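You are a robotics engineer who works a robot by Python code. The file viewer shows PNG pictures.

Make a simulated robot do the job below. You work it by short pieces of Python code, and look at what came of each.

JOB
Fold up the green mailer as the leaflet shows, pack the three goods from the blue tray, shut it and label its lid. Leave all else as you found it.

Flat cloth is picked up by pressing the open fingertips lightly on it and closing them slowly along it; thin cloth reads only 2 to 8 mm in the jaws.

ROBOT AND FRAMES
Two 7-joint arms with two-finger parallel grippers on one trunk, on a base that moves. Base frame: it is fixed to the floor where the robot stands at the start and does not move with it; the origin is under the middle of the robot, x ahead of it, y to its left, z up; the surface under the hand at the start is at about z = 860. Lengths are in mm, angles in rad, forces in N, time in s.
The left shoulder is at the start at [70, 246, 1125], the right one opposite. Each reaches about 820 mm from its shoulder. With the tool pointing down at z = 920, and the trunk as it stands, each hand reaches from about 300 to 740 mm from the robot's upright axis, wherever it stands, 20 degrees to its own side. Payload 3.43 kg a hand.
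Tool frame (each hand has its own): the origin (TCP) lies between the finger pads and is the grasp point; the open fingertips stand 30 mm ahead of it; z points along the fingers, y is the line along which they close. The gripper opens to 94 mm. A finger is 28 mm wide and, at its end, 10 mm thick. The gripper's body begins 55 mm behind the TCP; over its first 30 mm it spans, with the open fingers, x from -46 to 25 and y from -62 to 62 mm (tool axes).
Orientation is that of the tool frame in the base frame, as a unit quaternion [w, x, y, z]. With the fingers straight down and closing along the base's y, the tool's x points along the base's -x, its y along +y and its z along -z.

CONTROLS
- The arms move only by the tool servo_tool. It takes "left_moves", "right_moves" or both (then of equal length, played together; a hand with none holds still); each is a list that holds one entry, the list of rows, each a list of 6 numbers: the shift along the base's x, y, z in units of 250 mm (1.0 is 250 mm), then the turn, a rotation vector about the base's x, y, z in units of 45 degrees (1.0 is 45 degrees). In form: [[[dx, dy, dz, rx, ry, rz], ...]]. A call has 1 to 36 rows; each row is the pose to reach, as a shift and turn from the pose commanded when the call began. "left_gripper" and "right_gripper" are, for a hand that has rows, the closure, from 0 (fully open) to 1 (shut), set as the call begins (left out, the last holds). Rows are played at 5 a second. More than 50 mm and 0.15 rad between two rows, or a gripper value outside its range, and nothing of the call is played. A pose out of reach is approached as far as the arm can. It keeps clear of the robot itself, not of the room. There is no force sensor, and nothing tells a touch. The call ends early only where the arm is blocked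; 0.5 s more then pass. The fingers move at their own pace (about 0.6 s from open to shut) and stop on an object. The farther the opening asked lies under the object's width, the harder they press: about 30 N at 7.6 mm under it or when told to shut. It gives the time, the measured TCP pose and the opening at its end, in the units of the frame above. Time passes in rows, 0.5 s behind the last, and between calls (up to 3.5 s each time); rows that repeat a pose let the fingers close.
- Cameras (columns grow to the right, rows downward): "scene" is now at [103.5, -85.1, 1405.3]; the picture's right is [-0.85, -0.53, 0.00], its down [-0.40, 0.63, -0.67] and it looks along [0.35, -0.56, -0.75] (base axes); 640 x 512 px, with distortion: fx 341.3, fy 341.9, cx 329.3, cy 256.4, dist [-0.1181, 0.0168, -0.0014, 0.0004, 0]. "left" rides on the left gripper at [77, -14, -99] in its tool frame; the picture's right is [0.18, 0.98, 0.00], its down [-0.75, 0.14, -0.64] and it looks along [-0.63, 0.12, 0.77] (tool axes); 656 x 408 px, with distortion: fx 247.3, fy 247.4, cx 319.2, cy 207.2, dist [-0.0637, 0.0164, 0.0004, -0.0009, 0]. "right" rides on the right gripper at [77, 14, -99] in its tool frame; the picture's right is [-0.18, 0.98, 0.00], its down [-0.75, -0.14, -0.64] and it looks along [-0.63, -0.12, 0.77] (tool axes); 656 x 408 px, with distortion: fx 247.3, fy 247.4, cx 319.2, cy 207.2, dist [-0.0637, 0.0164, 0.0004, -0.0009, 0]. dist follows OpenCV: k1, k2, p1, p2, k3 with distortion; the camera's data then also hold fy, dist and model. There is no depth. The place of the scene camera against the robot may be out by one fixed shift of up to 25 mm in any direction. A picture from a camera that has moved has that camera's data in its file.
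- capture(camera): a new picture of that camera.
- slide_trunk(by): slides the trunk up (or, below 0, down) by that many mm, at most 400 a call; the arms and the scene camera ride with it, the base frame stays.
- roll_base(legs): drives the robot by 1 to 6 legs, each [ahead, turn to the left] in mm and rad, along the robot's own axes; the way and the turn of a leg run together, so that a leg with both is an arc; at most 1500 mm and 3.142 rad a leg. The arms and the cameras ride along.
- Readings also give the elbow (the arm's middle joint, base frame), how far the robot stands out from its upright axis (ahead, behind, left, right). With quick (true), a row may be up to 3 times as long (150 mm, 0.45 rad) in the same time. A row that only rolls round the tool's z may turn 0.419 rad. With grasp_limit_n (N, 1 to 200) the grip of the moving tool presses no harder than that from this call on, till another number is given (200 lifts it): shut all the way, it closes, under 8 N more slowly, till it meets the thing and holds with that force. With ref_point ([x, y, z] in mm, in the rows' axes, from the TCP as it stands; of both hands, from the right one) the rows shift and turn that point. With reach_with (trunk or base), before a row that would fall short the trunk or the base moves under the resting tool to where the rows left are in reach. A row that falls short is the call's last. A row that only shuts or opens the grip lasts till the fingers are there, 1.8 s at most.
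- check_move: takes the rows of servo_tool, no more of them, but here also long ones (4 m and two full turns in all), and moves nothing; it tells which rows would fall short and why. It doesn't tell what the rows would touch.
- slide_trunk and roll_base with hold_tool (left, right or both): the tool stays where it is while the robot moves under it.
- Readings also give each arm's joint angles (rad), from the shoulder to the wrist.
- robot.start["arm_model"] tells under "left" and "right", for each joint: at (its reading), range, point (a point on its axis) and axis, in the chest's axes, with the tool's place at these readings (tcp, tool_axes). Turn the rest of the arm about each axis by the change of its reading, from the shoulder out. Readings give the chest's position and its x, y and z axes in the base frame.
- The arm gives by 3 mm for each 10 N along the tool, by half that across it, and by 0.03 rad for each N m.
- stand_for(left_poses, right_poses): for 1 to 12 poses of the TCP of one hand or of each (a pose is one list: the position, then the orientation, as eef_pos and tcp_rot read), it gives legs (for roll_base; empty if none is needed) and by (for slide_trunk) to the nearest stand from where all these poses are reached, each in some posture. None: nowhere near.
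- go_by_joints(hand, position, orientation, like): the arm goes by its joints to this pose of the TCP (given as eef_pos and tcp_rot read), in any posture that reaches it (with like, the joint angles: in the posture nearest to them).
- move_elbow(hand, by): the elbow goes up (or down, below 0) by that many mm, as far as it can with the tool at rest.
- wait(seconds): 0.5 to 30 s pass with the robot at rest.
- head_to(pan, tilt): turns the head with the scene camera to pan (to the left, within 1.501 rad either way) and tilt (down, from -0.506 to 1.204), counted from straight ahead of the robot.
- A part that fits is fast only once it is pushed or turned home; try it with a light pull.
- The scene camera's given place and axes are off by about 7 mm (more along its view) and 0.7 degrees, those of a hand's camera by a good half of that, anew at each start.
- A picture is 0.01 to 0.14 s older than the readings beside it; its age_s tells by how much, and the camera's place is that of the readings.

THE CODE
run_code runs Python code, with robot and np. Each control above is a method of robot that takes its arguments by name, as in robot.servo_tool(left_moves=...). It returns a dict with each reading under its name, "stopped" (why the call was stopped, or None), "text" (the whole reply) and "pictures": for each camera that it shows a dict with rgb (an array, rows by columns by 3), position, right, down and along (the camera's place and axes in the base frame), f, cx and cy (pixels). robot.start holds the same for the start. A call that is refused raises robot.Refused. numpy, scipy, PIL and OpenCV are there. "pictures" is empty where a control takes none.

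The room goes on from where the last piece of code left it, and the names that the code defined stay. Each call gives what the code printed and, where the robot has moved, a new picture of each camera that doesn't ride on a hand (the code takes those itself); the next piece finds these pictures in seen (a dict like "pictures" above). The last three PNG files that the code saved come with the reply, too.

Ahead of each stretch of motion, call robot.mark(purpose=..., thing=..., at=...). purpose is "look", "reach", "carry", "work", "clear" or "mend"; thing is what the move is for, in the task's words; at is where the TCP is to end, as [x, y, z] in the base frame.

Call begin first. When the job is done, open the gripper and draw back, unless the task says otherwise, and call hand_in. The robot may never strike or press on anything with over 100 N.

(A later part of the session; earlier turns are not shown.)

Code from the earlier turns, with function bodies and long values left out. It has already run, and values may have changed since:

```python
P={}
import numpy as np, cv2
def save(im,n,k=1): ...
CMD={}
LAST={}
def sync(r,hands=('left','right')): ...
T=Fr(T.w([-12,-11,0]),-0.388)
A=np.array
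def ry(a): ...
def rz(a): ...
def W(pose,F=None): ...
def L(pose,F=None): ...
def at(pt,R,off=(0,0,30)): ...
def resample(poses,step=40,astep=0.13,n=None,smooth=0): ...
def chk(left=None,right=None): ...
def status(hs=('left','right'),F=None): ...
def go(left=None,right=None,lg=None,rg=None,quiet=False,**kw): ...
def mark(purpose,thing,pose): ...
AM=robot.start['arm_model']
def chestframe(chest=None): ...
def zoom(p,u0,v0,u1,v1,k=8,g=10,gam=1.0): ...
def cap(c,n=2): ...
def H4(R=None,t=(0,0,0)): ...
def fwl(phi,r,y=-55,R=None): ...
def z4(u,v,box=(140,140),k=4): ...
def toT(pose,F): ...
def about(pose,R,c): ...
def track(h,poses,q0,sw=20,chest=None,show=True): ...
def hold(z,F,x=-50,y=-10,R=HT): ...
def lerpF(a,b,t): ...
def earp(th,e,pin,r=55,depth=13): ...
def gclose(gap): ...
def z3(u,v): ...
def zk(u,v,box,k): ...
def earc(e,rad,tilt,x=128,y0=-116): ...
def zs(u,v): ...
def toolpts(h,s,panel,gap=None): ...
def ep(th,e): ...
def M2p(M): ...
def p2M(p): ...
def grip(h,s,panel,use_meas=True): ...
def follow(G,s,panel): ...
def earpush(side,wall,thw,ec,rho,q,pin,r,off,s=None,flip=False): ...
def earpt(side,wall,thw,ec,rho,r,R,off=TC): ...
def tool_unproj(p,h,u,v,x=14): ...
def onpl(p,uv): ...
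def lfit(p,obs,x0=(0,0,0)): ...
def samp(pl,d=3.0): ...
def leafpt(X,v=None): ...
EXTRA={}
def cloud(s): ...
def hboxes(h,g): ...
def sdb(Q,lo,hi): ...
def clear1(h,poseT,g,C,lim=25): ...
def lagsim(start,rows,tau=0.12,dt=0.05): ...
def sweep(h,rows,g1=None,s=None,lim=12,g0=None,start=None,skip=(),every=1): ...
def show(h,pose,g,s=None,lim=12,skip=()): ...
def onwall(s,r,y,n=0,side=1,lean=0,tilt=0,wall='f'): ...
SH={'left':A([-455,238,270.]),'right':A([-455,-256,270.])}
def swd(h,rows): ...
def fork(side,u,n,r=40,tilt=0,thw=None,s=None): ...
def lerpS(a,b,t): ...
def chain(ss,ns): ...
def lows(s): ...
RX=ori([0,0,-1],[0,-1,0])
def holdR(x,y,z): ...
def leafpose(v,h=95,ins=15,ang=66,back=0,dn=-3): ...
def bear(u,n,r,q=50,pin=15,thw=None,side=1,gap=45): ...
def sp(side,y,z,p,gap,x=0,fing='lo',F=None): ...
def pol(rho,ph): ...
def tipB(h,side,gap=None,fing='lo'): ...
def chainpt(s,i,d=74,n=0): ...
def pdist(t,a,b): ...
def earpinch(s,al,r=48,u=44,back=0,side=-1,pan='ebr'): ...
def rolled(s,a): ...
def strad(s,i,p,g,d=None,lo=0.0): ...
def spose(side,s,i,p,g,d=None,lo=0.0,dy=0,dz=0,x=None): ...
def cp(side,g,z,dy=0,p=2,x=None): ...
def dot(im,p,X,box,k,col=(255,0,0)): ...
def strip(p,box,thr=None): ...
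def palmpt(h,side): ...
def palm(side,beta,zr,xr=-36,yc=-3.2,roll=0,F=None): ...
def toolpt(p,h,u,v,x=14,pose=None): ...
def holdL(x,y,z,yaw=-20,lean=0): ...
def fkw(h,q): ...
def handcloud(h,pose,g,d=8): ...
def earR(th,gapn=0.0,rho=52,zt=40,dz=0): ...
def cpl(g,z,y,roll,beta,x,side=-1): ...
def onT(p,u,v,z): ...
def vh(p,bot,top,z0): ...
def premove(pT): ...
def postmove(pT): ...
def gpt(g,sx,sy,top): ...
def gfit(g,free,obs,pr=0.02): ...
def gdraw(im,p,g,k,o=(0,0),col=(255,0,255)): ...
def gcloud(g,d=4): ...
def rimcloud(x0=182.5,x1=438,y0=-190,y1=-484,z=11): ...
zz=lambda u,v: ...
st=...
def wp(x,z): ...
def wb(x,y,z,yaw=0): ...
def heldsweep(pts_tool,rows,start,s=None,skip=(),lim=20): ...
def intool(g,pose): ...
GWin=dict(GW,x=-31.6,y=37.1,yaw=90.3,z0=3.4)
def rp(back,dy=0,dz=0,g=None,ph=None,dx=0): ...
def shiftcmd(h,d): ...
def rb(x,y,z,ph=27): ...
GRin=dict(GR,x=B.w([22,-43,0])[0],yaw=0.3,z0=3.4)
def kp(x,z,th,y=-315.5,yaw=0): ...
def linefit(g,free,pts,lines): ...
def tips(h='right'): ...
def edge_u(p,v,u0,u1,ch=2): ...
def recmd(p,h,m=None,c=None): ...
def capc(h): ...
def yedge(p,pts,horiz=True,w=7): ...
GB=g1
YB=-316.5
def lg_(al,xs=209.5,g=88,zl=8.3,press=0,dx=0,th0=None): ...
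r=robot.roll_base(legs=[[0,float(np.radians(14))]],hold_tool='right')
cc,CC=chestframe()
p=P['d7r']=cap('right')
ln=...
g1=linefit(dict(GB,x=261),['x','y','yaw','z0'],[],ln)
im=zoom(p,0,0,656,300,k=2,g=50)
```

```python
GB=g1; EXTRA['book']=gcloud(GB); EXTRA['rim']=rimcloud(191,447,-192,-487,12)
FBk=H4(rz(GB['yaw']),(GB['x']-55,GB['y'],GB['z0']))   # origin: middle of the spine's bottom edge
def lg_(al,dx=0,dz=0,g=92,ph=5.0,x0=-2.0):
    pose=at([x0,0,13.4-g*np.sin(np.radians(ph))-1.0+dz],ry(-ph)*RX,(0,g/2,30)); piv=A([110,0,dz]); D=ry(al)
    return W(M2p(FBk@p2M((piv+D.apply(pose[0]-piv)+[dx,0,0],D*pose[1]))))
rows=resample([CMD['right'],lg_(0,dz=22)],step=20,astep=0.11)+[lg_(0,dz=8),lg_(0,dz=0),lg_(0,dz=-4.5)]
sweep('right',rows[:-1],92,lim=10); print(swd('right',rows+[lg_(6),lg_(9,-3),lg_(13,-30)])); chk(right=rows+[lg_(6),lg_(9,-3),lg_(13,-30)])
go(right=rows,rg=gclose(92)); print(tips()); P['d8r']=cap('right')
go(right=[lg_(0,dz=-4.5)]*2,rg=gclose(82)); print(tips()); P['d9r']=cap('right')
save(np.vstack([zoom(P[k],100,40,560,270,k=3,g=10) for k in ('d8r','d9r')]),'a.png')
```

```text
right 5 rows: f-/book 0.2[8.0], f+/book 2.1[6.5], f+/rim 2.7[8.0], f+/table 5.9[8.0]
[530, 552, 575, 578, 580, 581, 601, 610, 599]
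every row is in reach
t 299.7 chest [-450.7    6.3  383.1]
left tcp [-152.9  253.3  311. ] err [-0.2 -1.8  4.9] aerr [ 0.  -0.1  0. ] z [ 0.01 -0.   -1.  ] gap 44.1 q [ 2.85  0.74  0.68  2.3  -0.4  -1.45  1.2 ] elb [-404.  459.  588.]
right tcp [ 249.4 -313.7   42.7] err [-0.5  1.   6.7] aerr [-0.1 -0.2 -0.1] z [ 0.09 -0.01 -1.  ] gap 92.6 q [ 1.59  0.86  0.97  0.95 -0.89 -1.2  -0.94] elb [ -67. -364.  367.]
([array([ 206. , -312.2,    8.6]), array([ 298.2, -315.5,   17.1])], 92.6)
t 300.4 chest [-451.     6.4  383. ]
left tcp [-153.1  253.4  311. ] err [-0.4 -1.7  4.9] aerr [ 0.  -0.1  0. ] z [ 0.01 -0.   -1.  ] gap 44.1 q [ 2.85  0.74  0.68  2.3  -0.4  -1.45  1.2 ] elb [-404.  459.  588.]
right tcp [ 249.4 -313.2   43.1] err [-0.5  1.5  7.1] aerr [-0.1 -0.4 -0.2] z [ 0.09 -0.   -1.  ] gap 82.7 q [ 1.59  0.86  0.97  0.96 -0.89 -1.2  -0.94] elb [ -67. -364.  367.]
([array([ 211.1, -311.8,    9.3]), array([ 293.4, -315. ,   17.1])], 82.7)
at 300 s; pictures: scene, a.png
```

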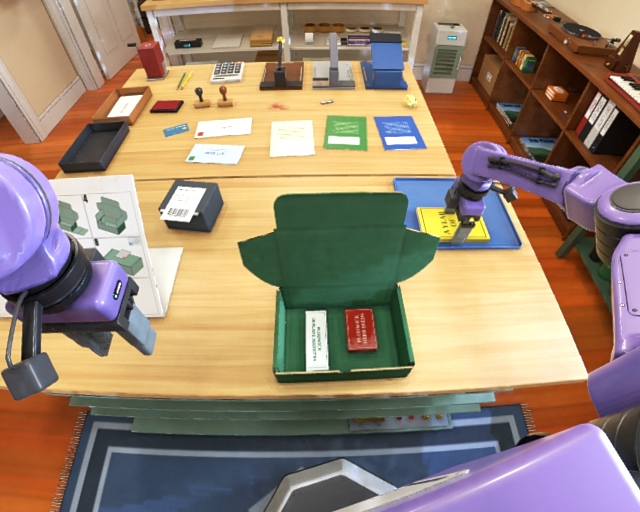

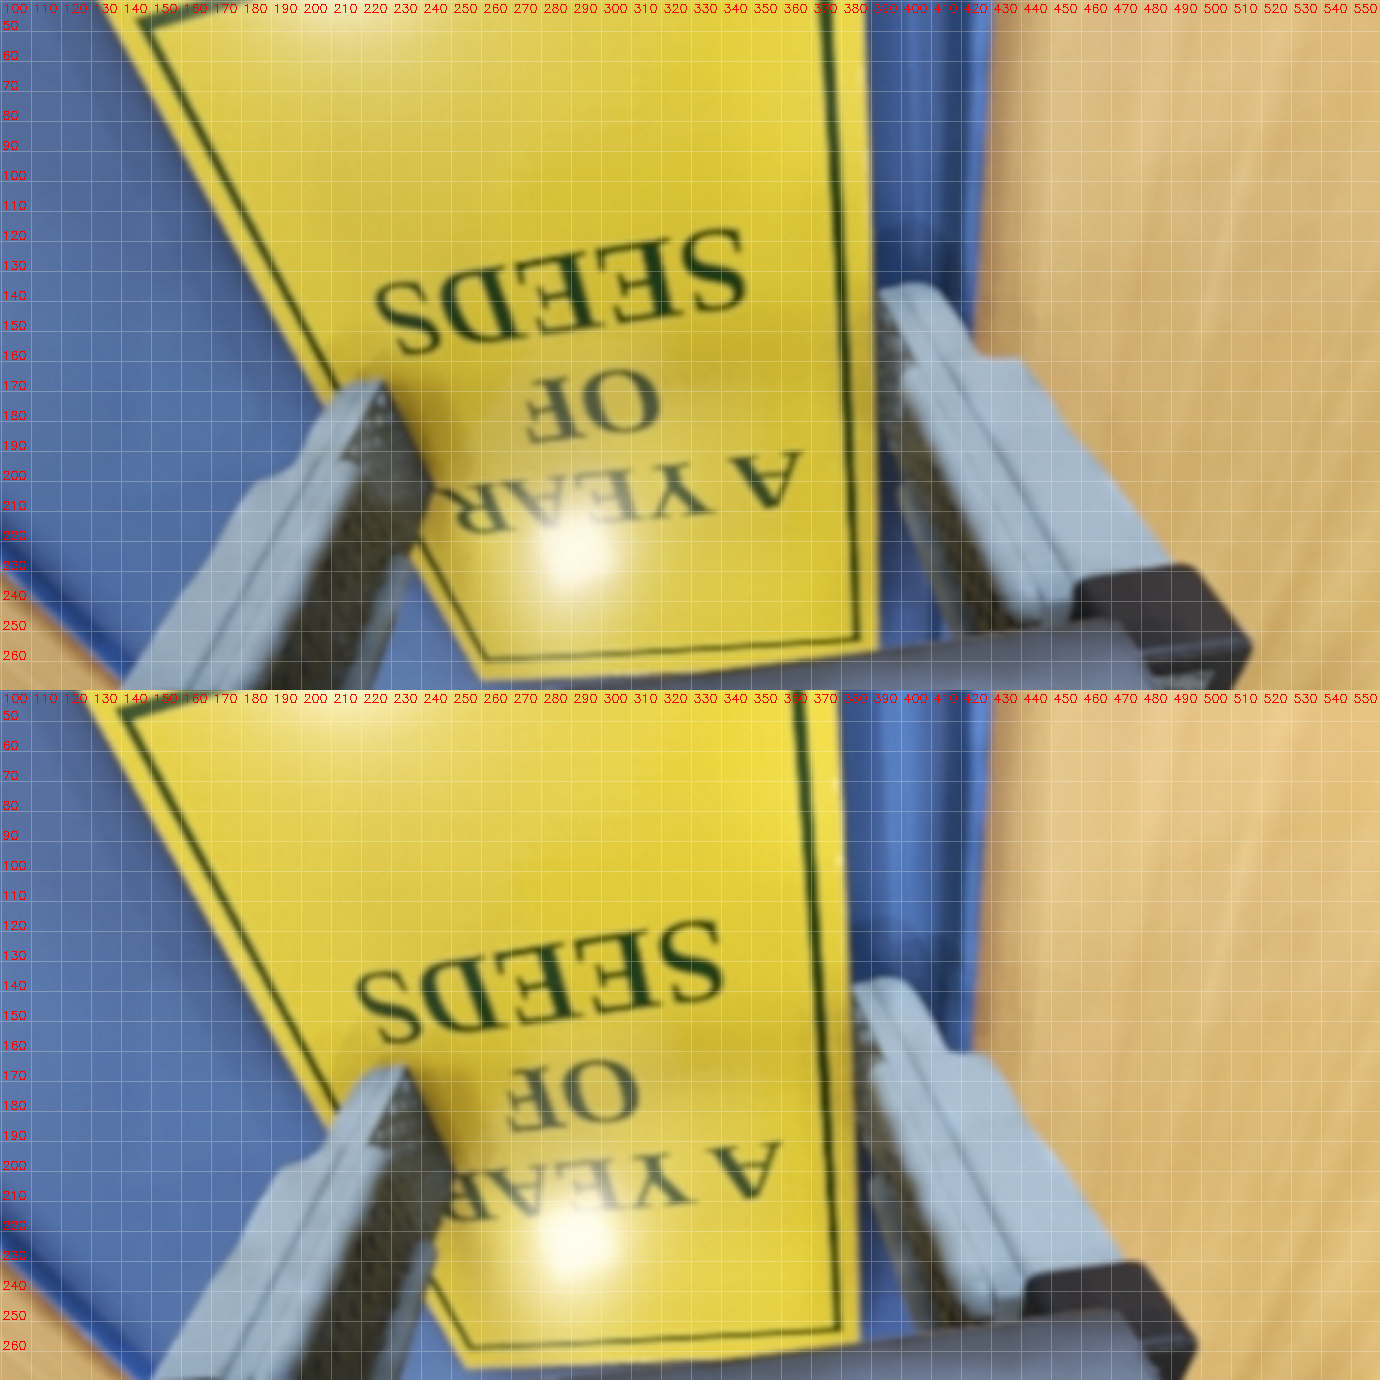

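```python
shiftcmd('left',[-0.3,-1.7,4.9]); shiftcmd('right',[-0.4,1.0,4.9])
base0=L(CMD['right']); print(base0[0])
def lg2(al,dx=0,dz=0):
    Rz=rz(GB['yaw']); piv=A([322.5,base0[0][1],3.0]); D=Rz*ry(al)*Rz.inv()
    return W((piv+D.apply(base0[0]-piv)+[dx,0,dz],D*base0[1]))
go(right=[lg2(0,dz=-6)]*1); print(tips())
go(right=[lg2(0,dz=-6)]*2,rg=gclose(74)); print(tips()); P['e0r']=cap('right')
save(np.vstack([zoom(P[k],100,40,560,270,k=3,g=10) for k in ('d9r','e0r')]),'a.png')
```

```text
[ 249.45272309 -313.71362427   40.93834233]
t 301.0 chest [-452.6    8.   382.6]
left tcp [-156.3  255.4  311.2] err [-3.3  2.1  0.2] aerr [-0.1 -0.1  0.1] z [ 0.01 -0.   -1.  ] gap 44.1 q [ 2.85  0.74  0.68  2.3  -0.4  -1.45  1.2 ] elb [-404.  459.  588.]
right tcp [ 249.1 -313.4   42.6] err [-0.3  0.4  7.7] aerr [-0.2 -0.9 -0.2] z [ 0.1  -0.01 -0.99] gap 82.9 q [ 1.58  0.86  0.97  0.95 -0.89 -1.19 -0.95] elb [ -68. -362.  361.]
([array([ 211. , -312. ,    8.5]), array([ 293.4, -315.1,   17. ])], 82.9)
t 302.2 chest [-452.3    8.2  382.4]
left tcp [-156.1  255.6  311.1] err [-3.1  2.3  0.1] aerr [-0.1 -0.1  0.1] z [ 0.01 -0.   -1.  ] gap 44.1 q [ 2.85  0.74  0.68  2.3  -0.4  -1.45  1.2 ] elb [-404.  459.  588.]
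right tcp [ 248.  -313.3   43.5] err [-1.4  0.4  8.6] aerr [-0.  -1.1 -0.1] z [ 0.11 -0.   -0.99] gap 77.3 q [ 1.59  0.87  0.96  0.96 -0.9  -1.18 -0.94] elb [ -66. -364.  365.]
([array([ 212.8, -312. ,    9.5]), array([ 289.6, -314.8,   17.8])], 77.3)
at 302 s; pictures: scene, a.png
```

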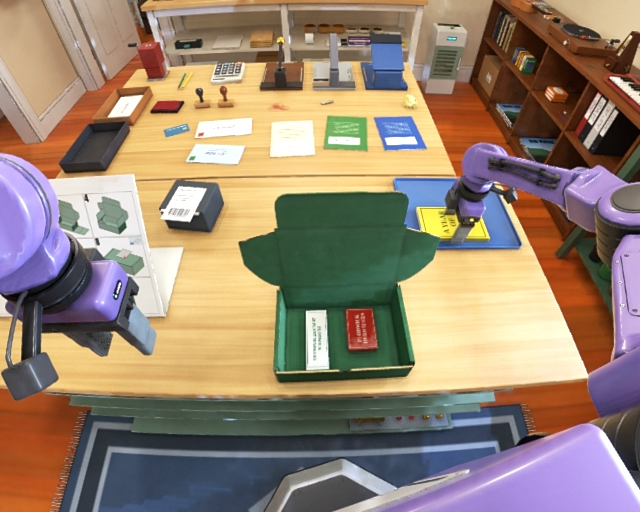

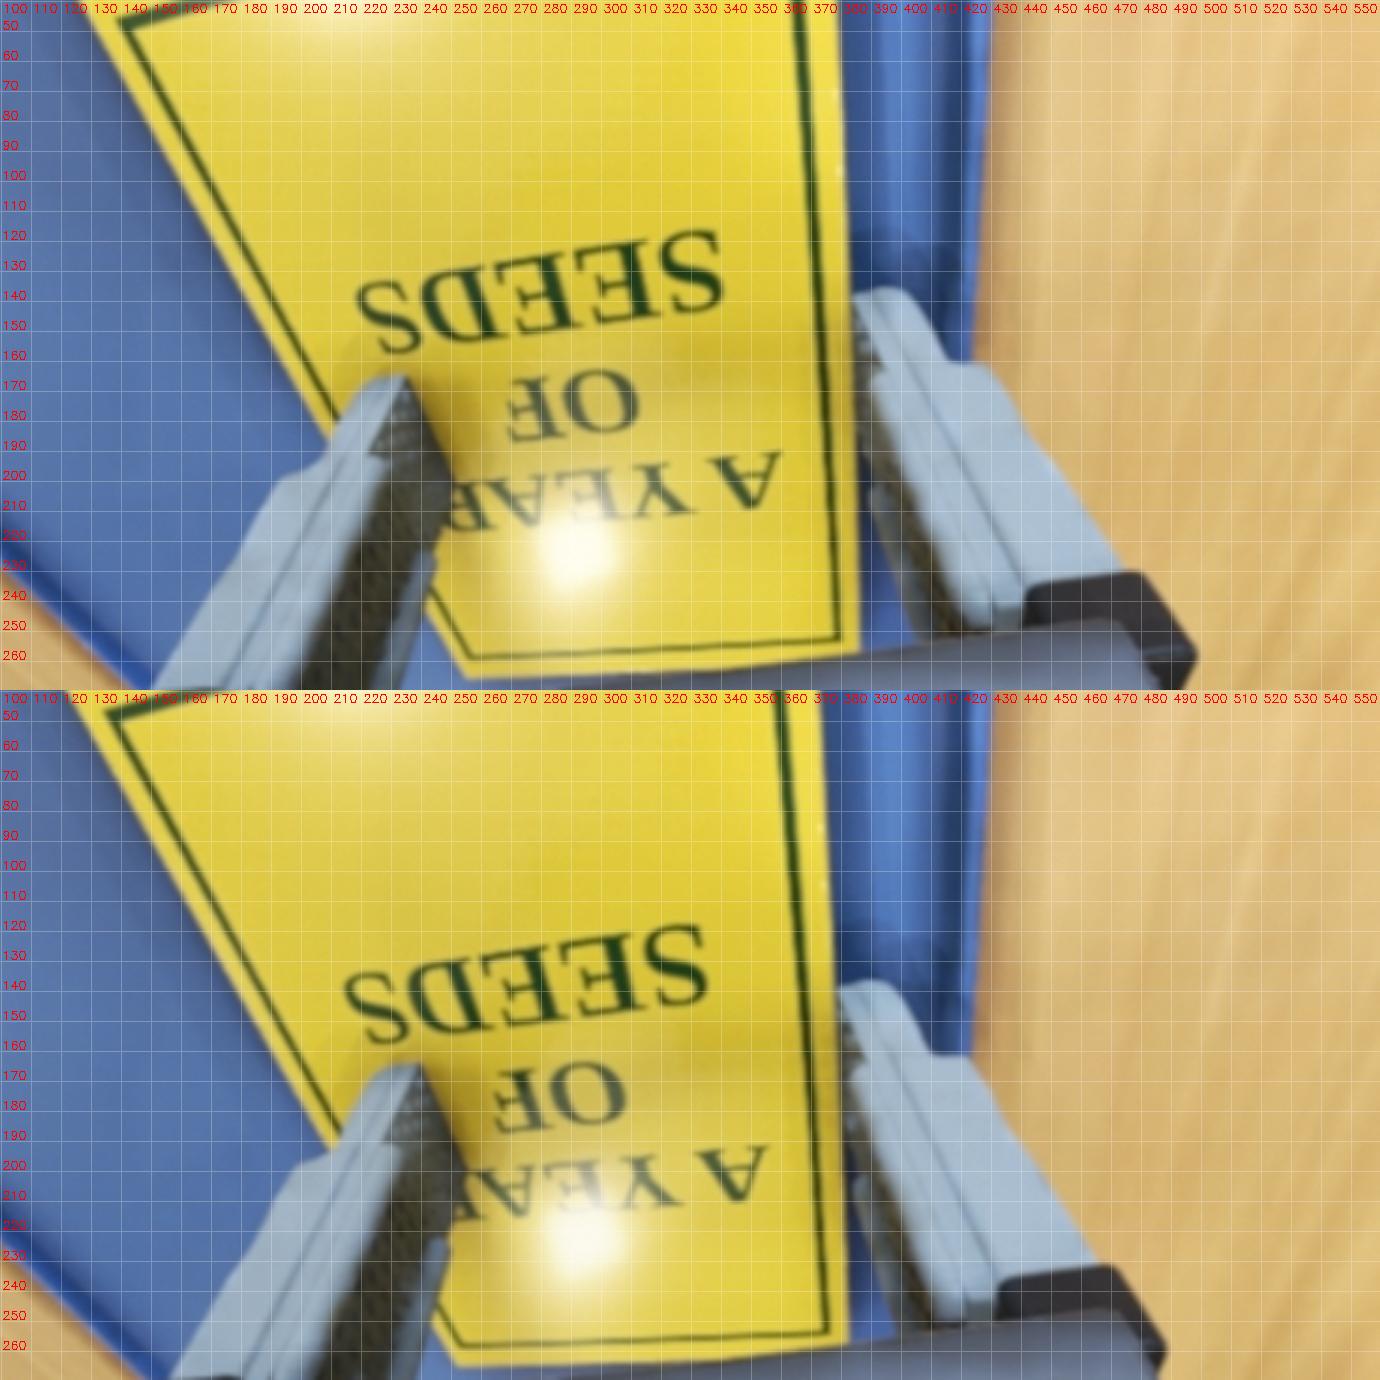

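```python
rows=[lg2(2,dz=-5.6),lg2(5,dz=-5.2),lg2(8,dz=-5,dx=-1),lg2(11,dz=-5,dx=-5)]
print(swd('right',rows)); chk(right=rows)
mark('work','yellow book: raise its spine over the tray rim',rows[-1])
go(right=rows); print(tips()); P['e1r']=cap('right'); P['e1s']=cap('scene')
save(np.vstack([zoom(P[k],100,40,560,270,k=3,g=10) for k in ('e0r','e1r')]),'a.png')
save(zoom(P['e1s'],385,165,535,265,k=8,g=0),'b.png')
```

```text
[588, 598, 608, 616]
every row is in reach
t 303.8 chest [-449.4    7.   383.7]
left tcp [-153.1  254.9  310.1] err [-0.1  1.5 -0.9] aerr [ 0.  -0.1  0.1] z [ 0.01 -0.   -1.  ] gap 44.1 q [ 2.85  0.74  0.68  2.3  -0.4  -1.45  1.2 ] elb [-404.  459.  588.]
right tcp [ 255.7 -315.1   52.6] err [ 2.6 -1.1  3.4] aerr [ 0.1 -0.9 -0.3] z [-0.09  0.01 -1.  ] gap 73.7 q [ 1.47  0.66  1.04  0.53 -0.61 -1.55 -1.03] elb [ -46. -310.  337.]
([array([ 216.3, -313.5,   26. ]), array([ 289.7, -316.4,   19.4])], 73.7)
at 304 s; pictures: scene, a.png, b.png
```

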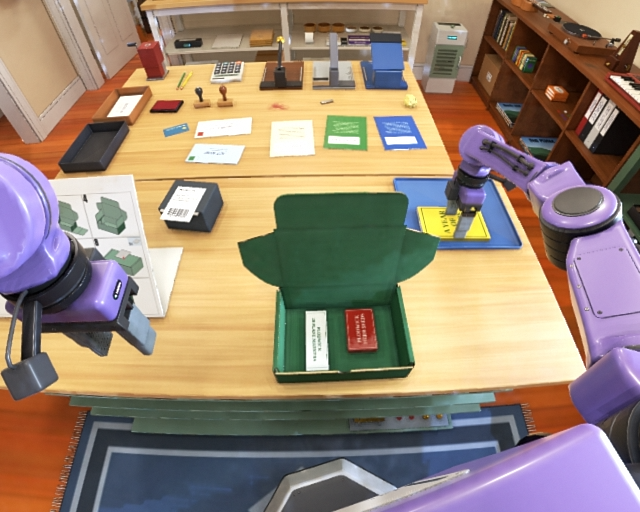

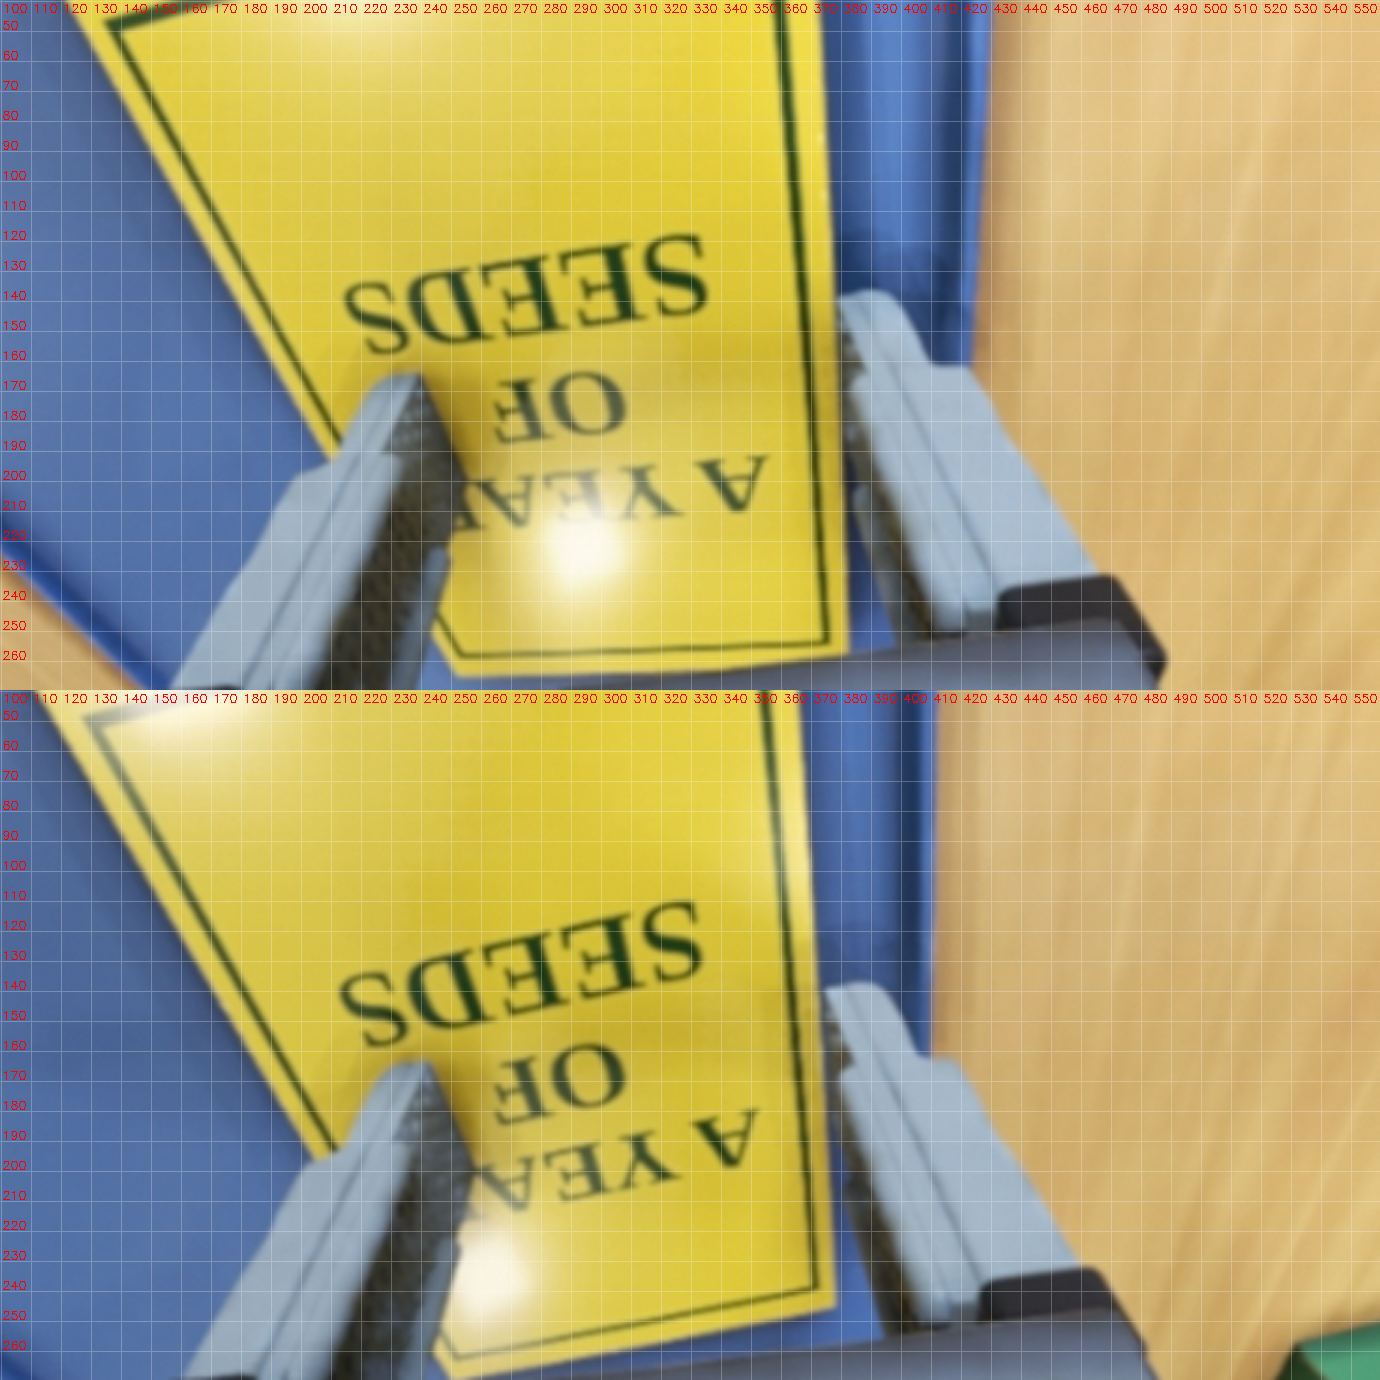

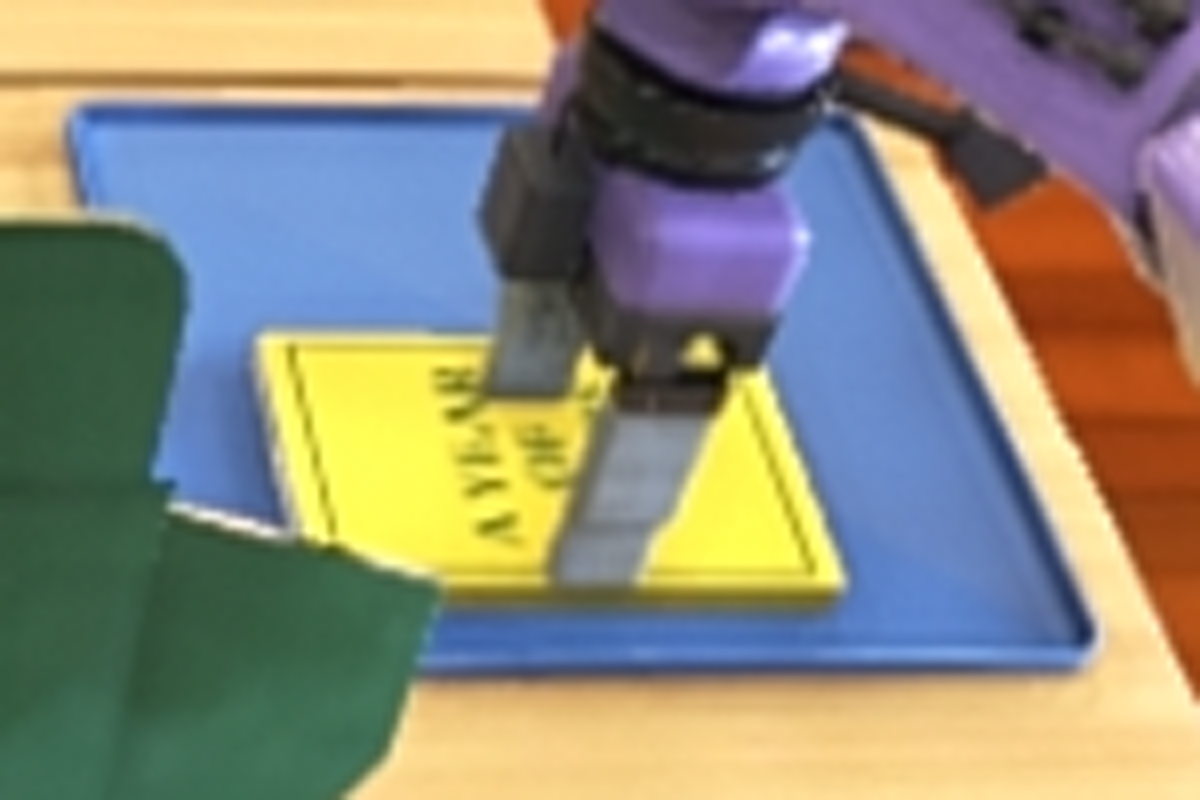

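```python
c=CMD['right']; d=lambda v: T.w(v)-T.w([0,0,0])
rows=[(c[0]+d([6,0,-1]),c[1]),(c[0]+d([7,0,10]),c[1]),W((L(c)[0]+[6,0,24],ry(-4)*L(c)[1]))]
chk(right=rows)
mark('mend','yellow book in the blue tray',rows[-1])
go(right=rows,quiet=True)
r=robot.roll_base(legs=[[0,float(np.radians(12))]],hold_tool='right'); LAST.update(r); print(r['stopped'],r['robot x, y, heading'],r['time_s']); status()
sync(r)
cc,CC=chestframe()
for h in SH: SH[h]=T.l(CC@A(AM[h]['point'][1])+cc)
print(SH)
p=P['e2r']=cap('right')
im=zoom(p,0,0,656,300,k=2,g=20); gdraw(im,p,dict(GB,x=272),2); save(im,'a.png')
```

```text
every row is in reach
None [-52.8, -422.6, 0.077] 307.8
left tcp [-209.5  311.3  310.9] err [-56.5  57.9  -0.1] aerr [-0.1  0.  12.2] z [ 0.01 -0.   -1.  ] gap 44.1 q [ 2.86  0.74  0.67  2.3  -0.39 -1.45  1.2 ] elb [-503.  459.  583.]
right tcp [ 260.3 -313.9   74.2] err [1.2 0.1 1. ] aerr [-0.1 -0.1  0.1] z [-0.03  0.   -1.  ] gap 73.6 q [ 1.74  1.18  0.9   1.04 -0.82 -1.42 -0.91] elb [ -43. -356.  380.]
{'left': array([-495.52514822,  257.46011488,  376.39392172]), 'right': array([-275.87822886, -183.45936849,  376.39209649])}
at 308 s; pictures: scene, a.png
```

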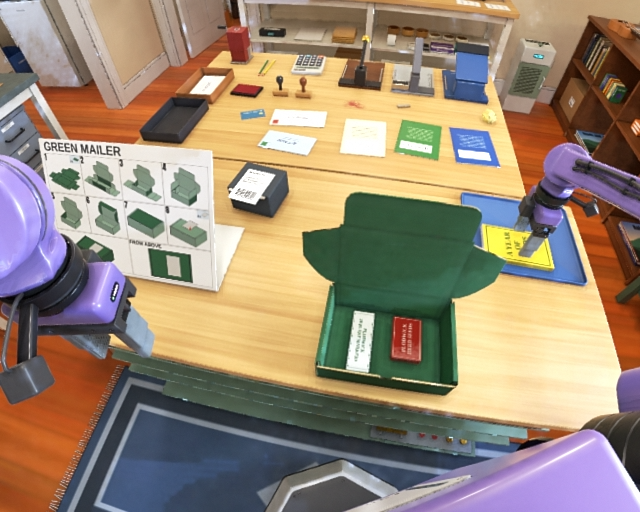

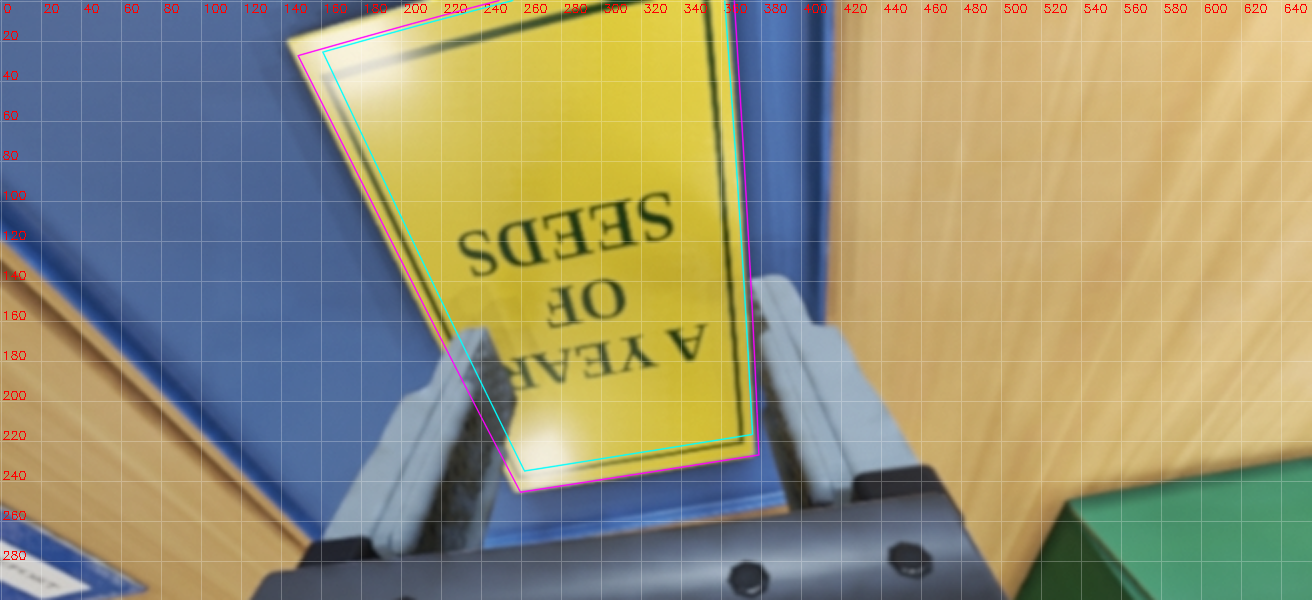

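```python
print(st); print(GB,GRin,GWin); print(SH); print(EXTRA.keys())
status()
P['s']=cap('scene'); P['r']=capc('right')
from PIL import Image
Image.fromarray(P['s']['rgb']).resize((1280,1024),Image.LANCZOS).save('a.png')
Image.fromarray(P['r']['rgb']).resize((1312,816),Image.LANCZOS).save('b.png')
```

```text
{'x': -33.12932694128372, 'y': -9.163578391062094, 'yaw': 0.3334703296427422, 'z': 0, 'pitch': 0, 'roll': 0, 'f': 84.40217897467627, 'b': 85.54148312433948, 'efl': 90, 'efr': 90, 'ebl': 90, 'ebr': 90, 'sl': 90, 'sr': 90, 'il': 180, 'ir': 180, 'lid': -1.68890485592569, 'dl': 0, 'dr': 0, 'tk': 0}
{'x': 263.66734376384363, 'y': -313.28113584527443, 'yaw': -1.9920289493743855, 'lx': 109.86695971343875, 'ly': 169.95023015445594, 'h': 13.443380096124443, 'z0': 2.2616655535152344} {'x': np.float64(-10.879434295404685), 'y': np.float64(-52.03480740594867), 'yaw': 0.3, 'lx': 92.79508272477518, 'ly': 58.34644431208942, 'h': 16.344206675995355, 'z0': 3.4} {'x': -31.6, 'y': 37.1, 'yaw': 90.3, 'lx': 42.23769760881806, 'ly': 125.01983234041252, 'h': 15.3, 'z0': 3.4}
{'left': array([-495.52514822,  257.46011488,  376.39392172]), 'right': array([-275.87822886, -183.45936849,  376.39209649])}
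dict_keys(['rim', 'book', 'white', 'red'])
left tcp [-209.5  311.3  310.9] err [0. 0. 0.] aerr [0. 0. 0.] z [ 0.01 -0.   -1.  ] gap 44.1 q [ 2.86  0.74  0.67  2.3  -0.39 -1.45  1.2 ] elb [-503.  459.  583.]
right tcp [ 260.3 -313.9   74.2] err [0. 0. 0.] aerr [0. 0. 0.] z [-0.03  0.   -1.  ] gap 73.6 q [ 1.74  1.18  0.9   1.04 -0.82 -1.42 -0.91] elb [ -43. -356.  380.]
at 308 s; pictures: a.png, b.png
```

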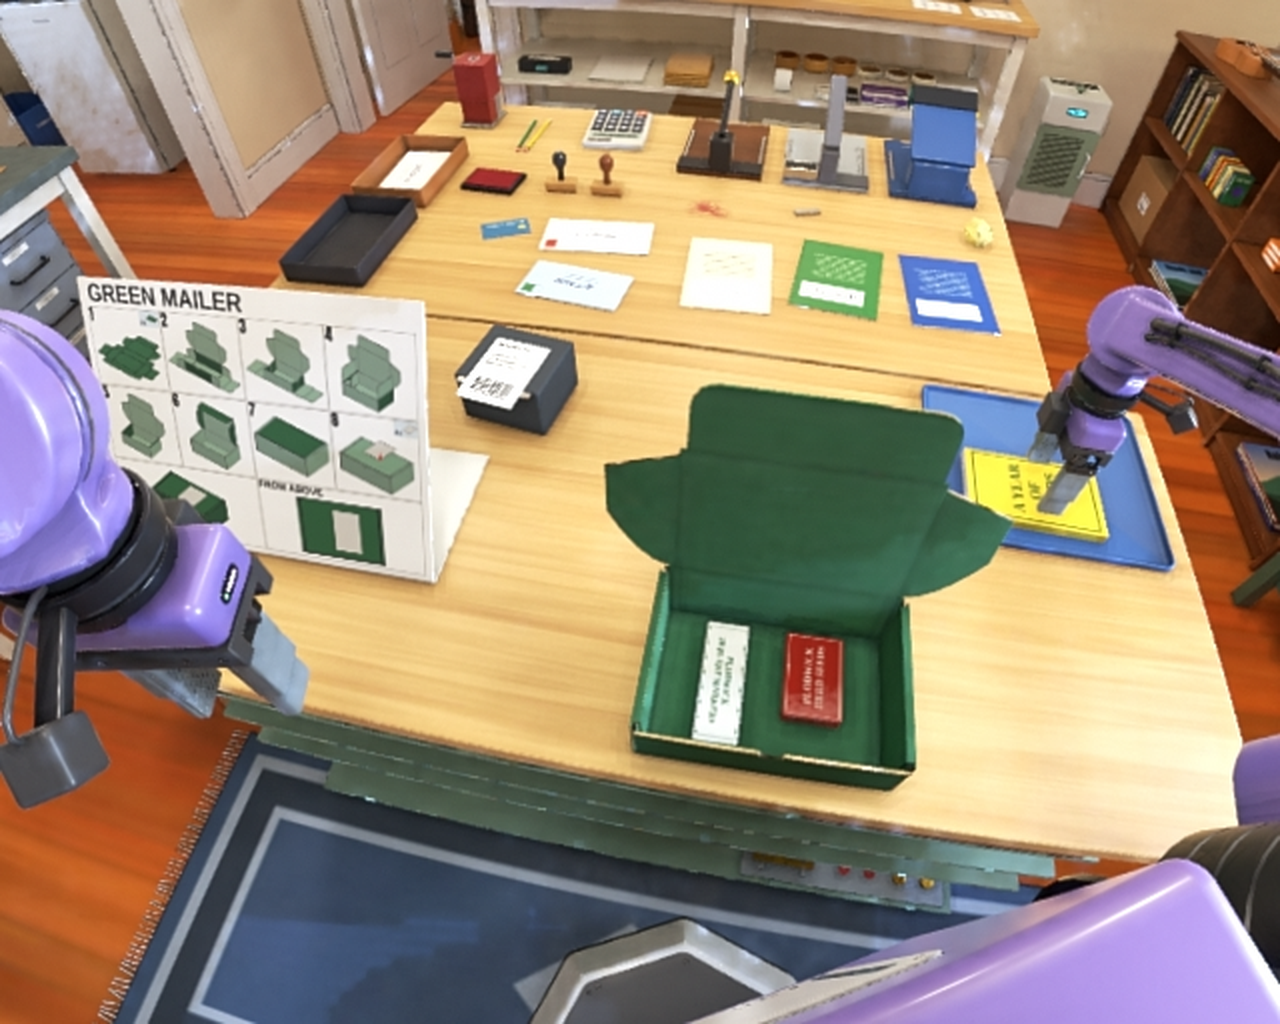

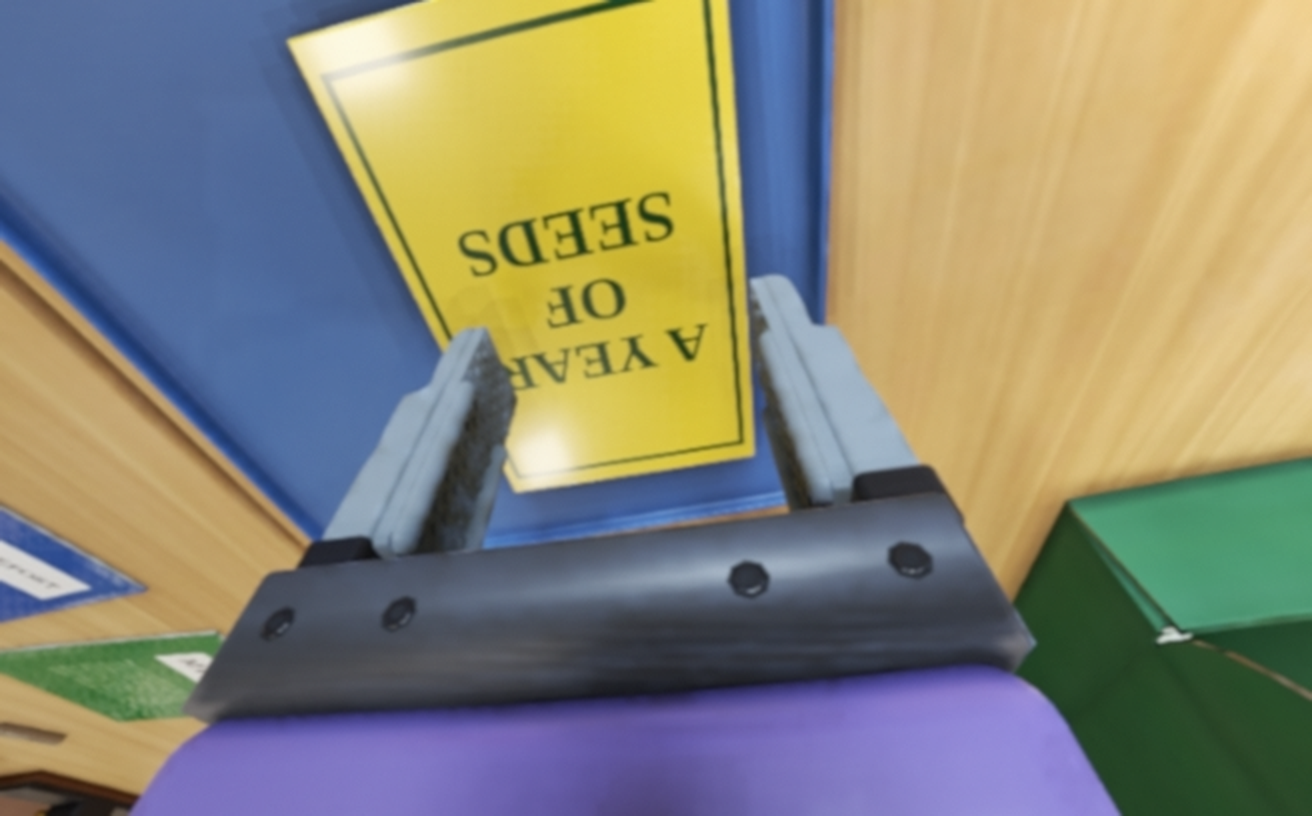

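```python
p=P['r']
# corners in the hand picture
save(np.hstack([zoom(p,130,5,160,35,14,5),zoom(p,245,230,275,260,14,5),zoom(p,362,214,392,244,14,5)]),'a.png')
far=yedge(p,[(160,50),(170,70),(185,100),(200,128),(215,155)])
near=yedge(p,[(364,10),(366,40),(369,80),(372,120)])
print(far,near)
lft=yedge(p,[(280,243),(310,238),(340,233),(365,230)],horiz=False)
rgt=yedge(p,[(160,16),(180,10),(200,4)],horiz=False,w=4)
print(lft,rgt)
g=dict(GB); g['x']=273; g['y']=-315
G2=linefit(g,['x','y','yaw','z0'],[],[(p,(1,-1,1),(1,1,1),far),(p,(-1,-1,1),(-1,1,1),near),(p,(-1,1,1),(1,1,1),lft),(p,(-1,-1,1),(1,-1,1),rgt)])
im=cv2.resize(p['rgb'],None,fx=2,fy=2,interpolation=cv2.INTER_CUBIC); save(gdraw(im,p,G2,2),'b.png')
ps=P['s']; im=zoom(ps,450,180,600,300,8,0); save(gdraw(im,ps,G2,8,(450,180)),'c.png')
print(L(CMD['right'])[0],L(CMD['right'])[1].as_matrix().round(3))
```

```text
[(np.float64(157.24092409240924), 50), (np.float64(167.47975708502025), 70), (np.float64(182.54277456647398), 100), (np.float64(196.5830489192264), 128), (np.float64(210.4271523178808), 155)] [(np.float64(363.75497287522603), 10), (np.float64(366.3564899451554), 40), (np.float64(368.8075313807531), 80), (np.float64(371.27002827521204), 120)]
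[(280, np.float64(243.27996070726917)), (310, np.float64(237.78213507625273)), (340, np.float64(233.41920152091254)), (365, np.float64(229.3601134215501))] [(160, np.float64(14.075)), (180, np.float64(8.134469696969697)), (200, np.float64(3.2554179566563466))]
{'x': 273.9, 'y': -316.3, 'yaw': -2.7, 'z0': 3.6} res [-0.5 -0.8 -0.9 -1.  -1.2  1.9  0.9  0.6  0.1 -2.3 -1.2 -1.2 -0.9  0.2
  0.9  0.5]
[ 260.25075564 -313.88073102   74.2       ] [[-0.032 -0.999 -0.033]
 [-0.999  0.032  0.001]
 [-0.     0.033 -0.999]]
at 308 s; pictures: a.png, b.png, c.png
```

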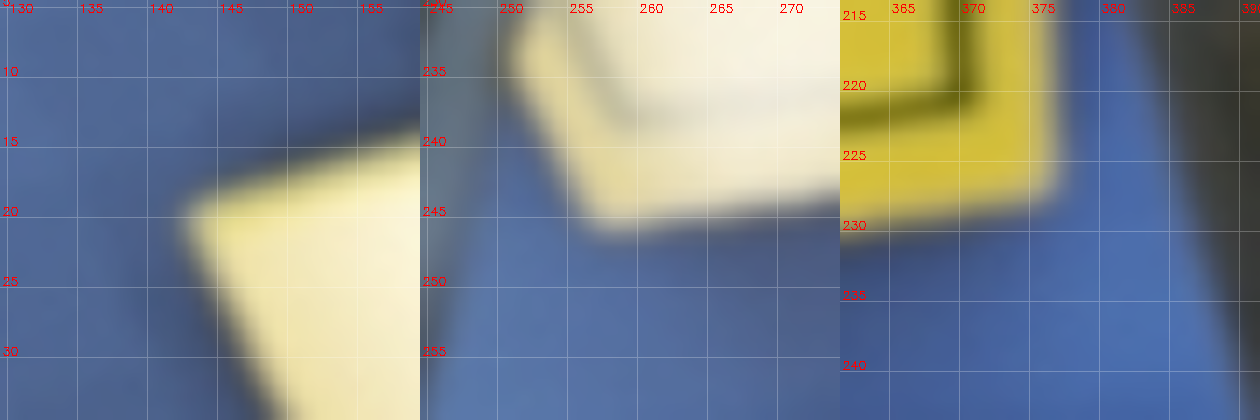

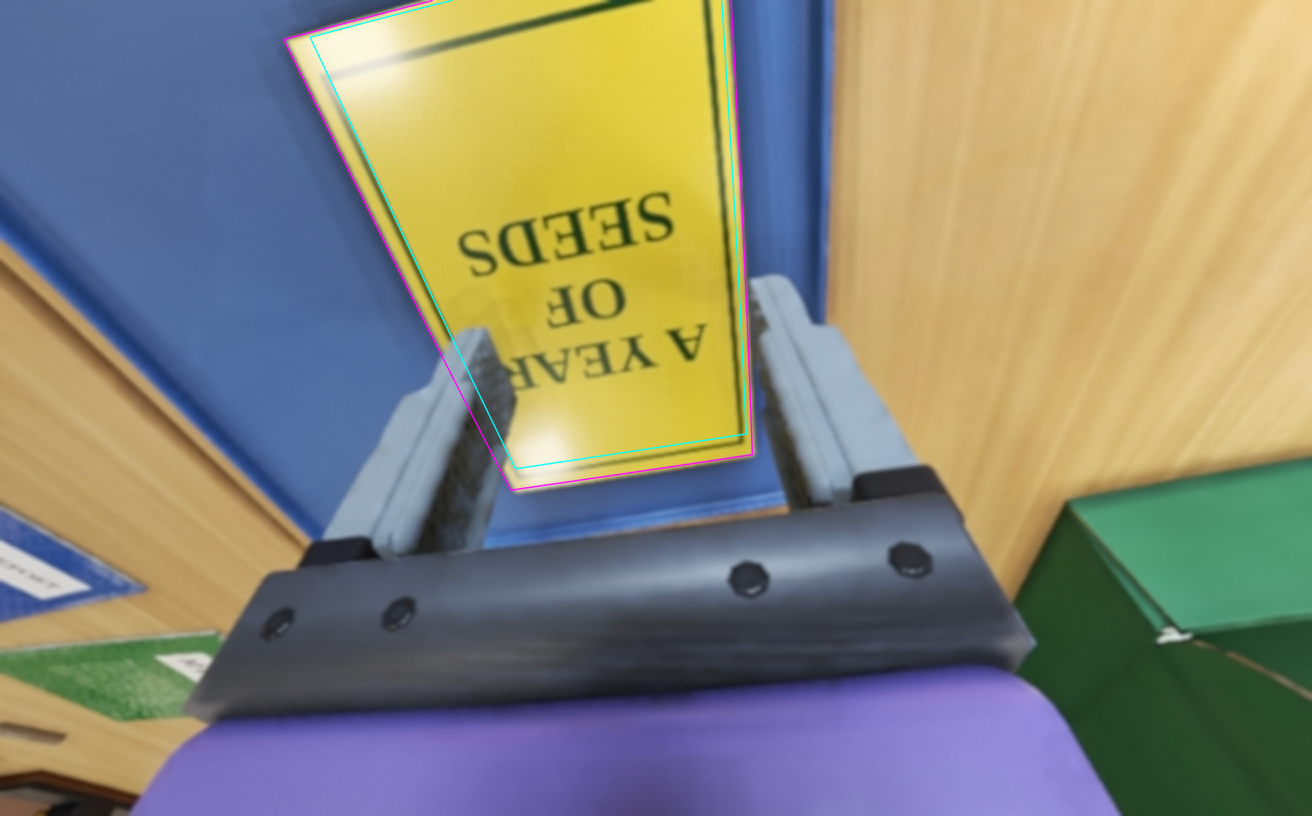

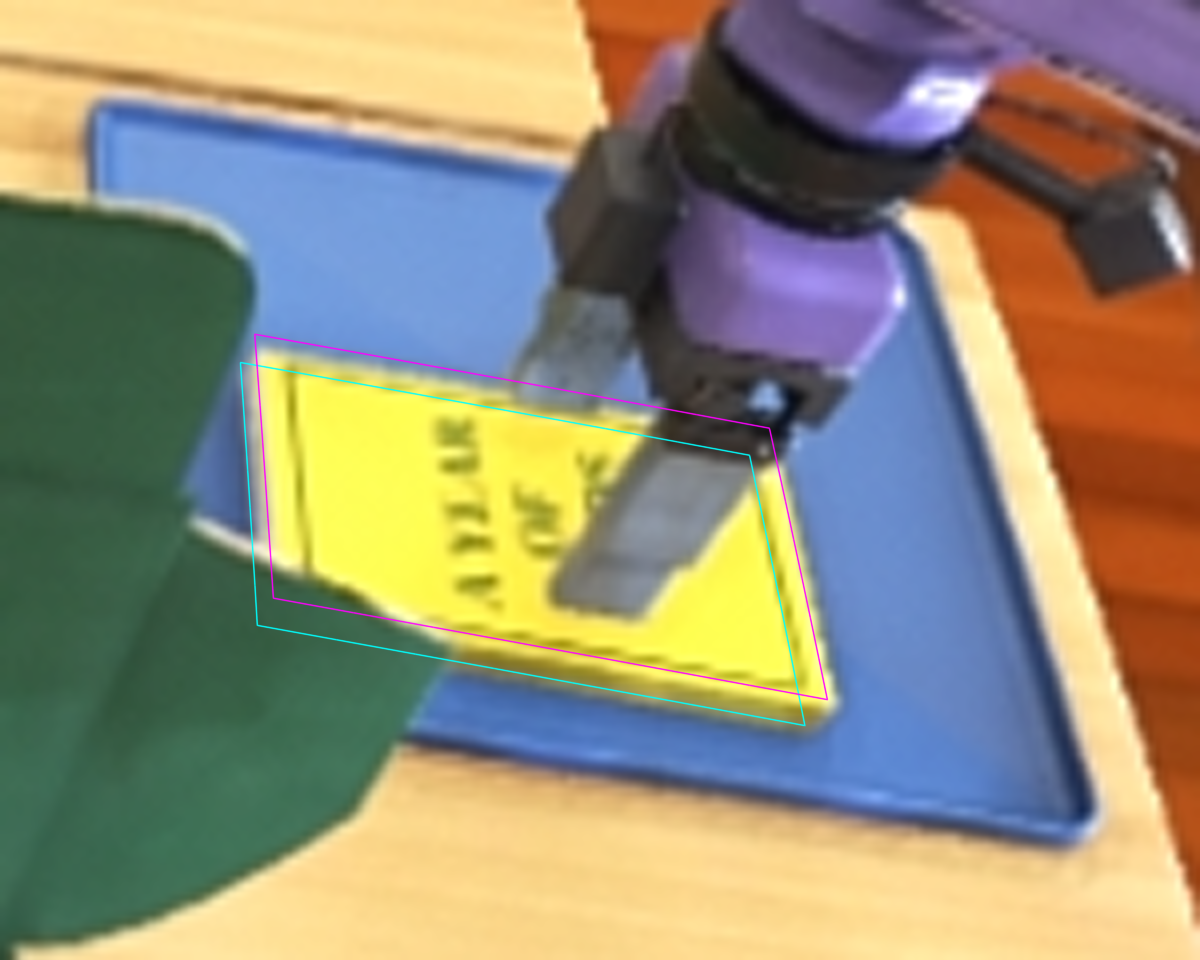

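```python
GB=dict(G2); EXTRA['book']=gcloud(GB); EXTRA['rim']=rimcloud(x0=191,x1=446)
BO=dict(o=gpt(GB,-1,0,0),yaw=GB['yaw'])
def bpt(u,w,al,dx=0,dz=0,v=0):
    a=np.radians(al); return BO['o']+rz(BO['yaw']).apply([u*np.cos(a)-w*np.sin(a)+dx,v,u*np.sin(a)+w*np.cos(a)+dz])
def bk(u,w,al,th,gap,dx=0,dz=0):
    "far fingertip's inner edge at book point (u,w); book tipped by al; hand pitch th"
    R=rz(BO['yaw'])*ry(-(90-th))*RX
    return W(at(bpt(u,w,al,dx,dz),R,(0,-gap/2,30)))
print(BO)
hv=bk(113,13.4+6,0,93.5,94)
rows=resample([CMD['right'],hv],step=14)
sweep('right',rows,g1=94); print(swd('right',rows),L(hv)[0])
# check the whole later path for reach
path=[bk(110,-0.3,a,93.5-a,91) for a in np.arange(0,73,8)]+[bk(110,5,72+18*t,21.5+68.5*t,91) for t in np.linspace(0.1,1,10)]
print(swd('right',path)); chk(right=rows+path)
```

```text
{'o': array([ 218.98718669, -313.64731008,    3.58397123]), 'yaw': -2.7471090918676944}
right 3 rows: f-/book 7.7[6.0]
[580, 592, 604] [ 286.8282551  -316.9025194    55.79729654]
[607, 574, 542, 512, 483, 457, 435, 418, 407, 403, 385, 377, 374, 376, 382, 392, 407, 424, 443, 464]
every row is in reach
at 308 s; pictures: scene
```

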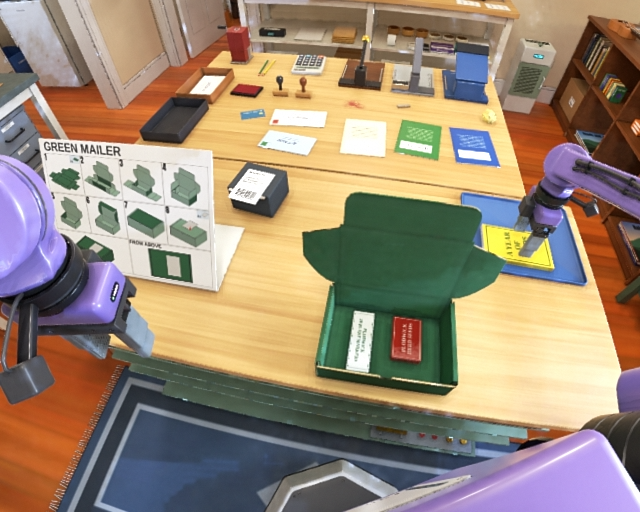

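```python
mark('reach','yellow book',bk(112,-0.3,0,93.5,94))
go(right=rows,rg=0.0)
P['r']=p=capc('right'); print(tips())
im=cv2.resize(p['rgb'],None,fx=2,fy=2,interpolation=cv2.INTER_CUBIC); save(gdraw(im,p,GB,2),'b.png')
```

```text
t 309.0 chest [-448.5    5.7  382.4]
left tcp [-211.8  311.   315.8] err [-2.4 -0.3  4.9] aerr [0. 0. 0.] z [ 0.01 -0.   -1.  ] gap 44.1 q [ 2.88  0.74  0.67  2.29 -0.37 -1.46  1.2 ] elb [-502.  458.  590.]
right tcp [ 288.2 -316.8   59.4] err [1.4 0.1 3.6] aerr [-0.1  0.1  0.2] z [-0.06  0.   -1.  ] gap 94.0 q [ 1.57  1.    0.94  0.71 -0.64 -1.47 -1.04] elb [ -14. -313.  357.]
([array([ 239.5, -314.7,   32.4]), array([ 333.2, -318.9,   26.5])], 94.0)
at 309 s; pictures: scene, b.png
```

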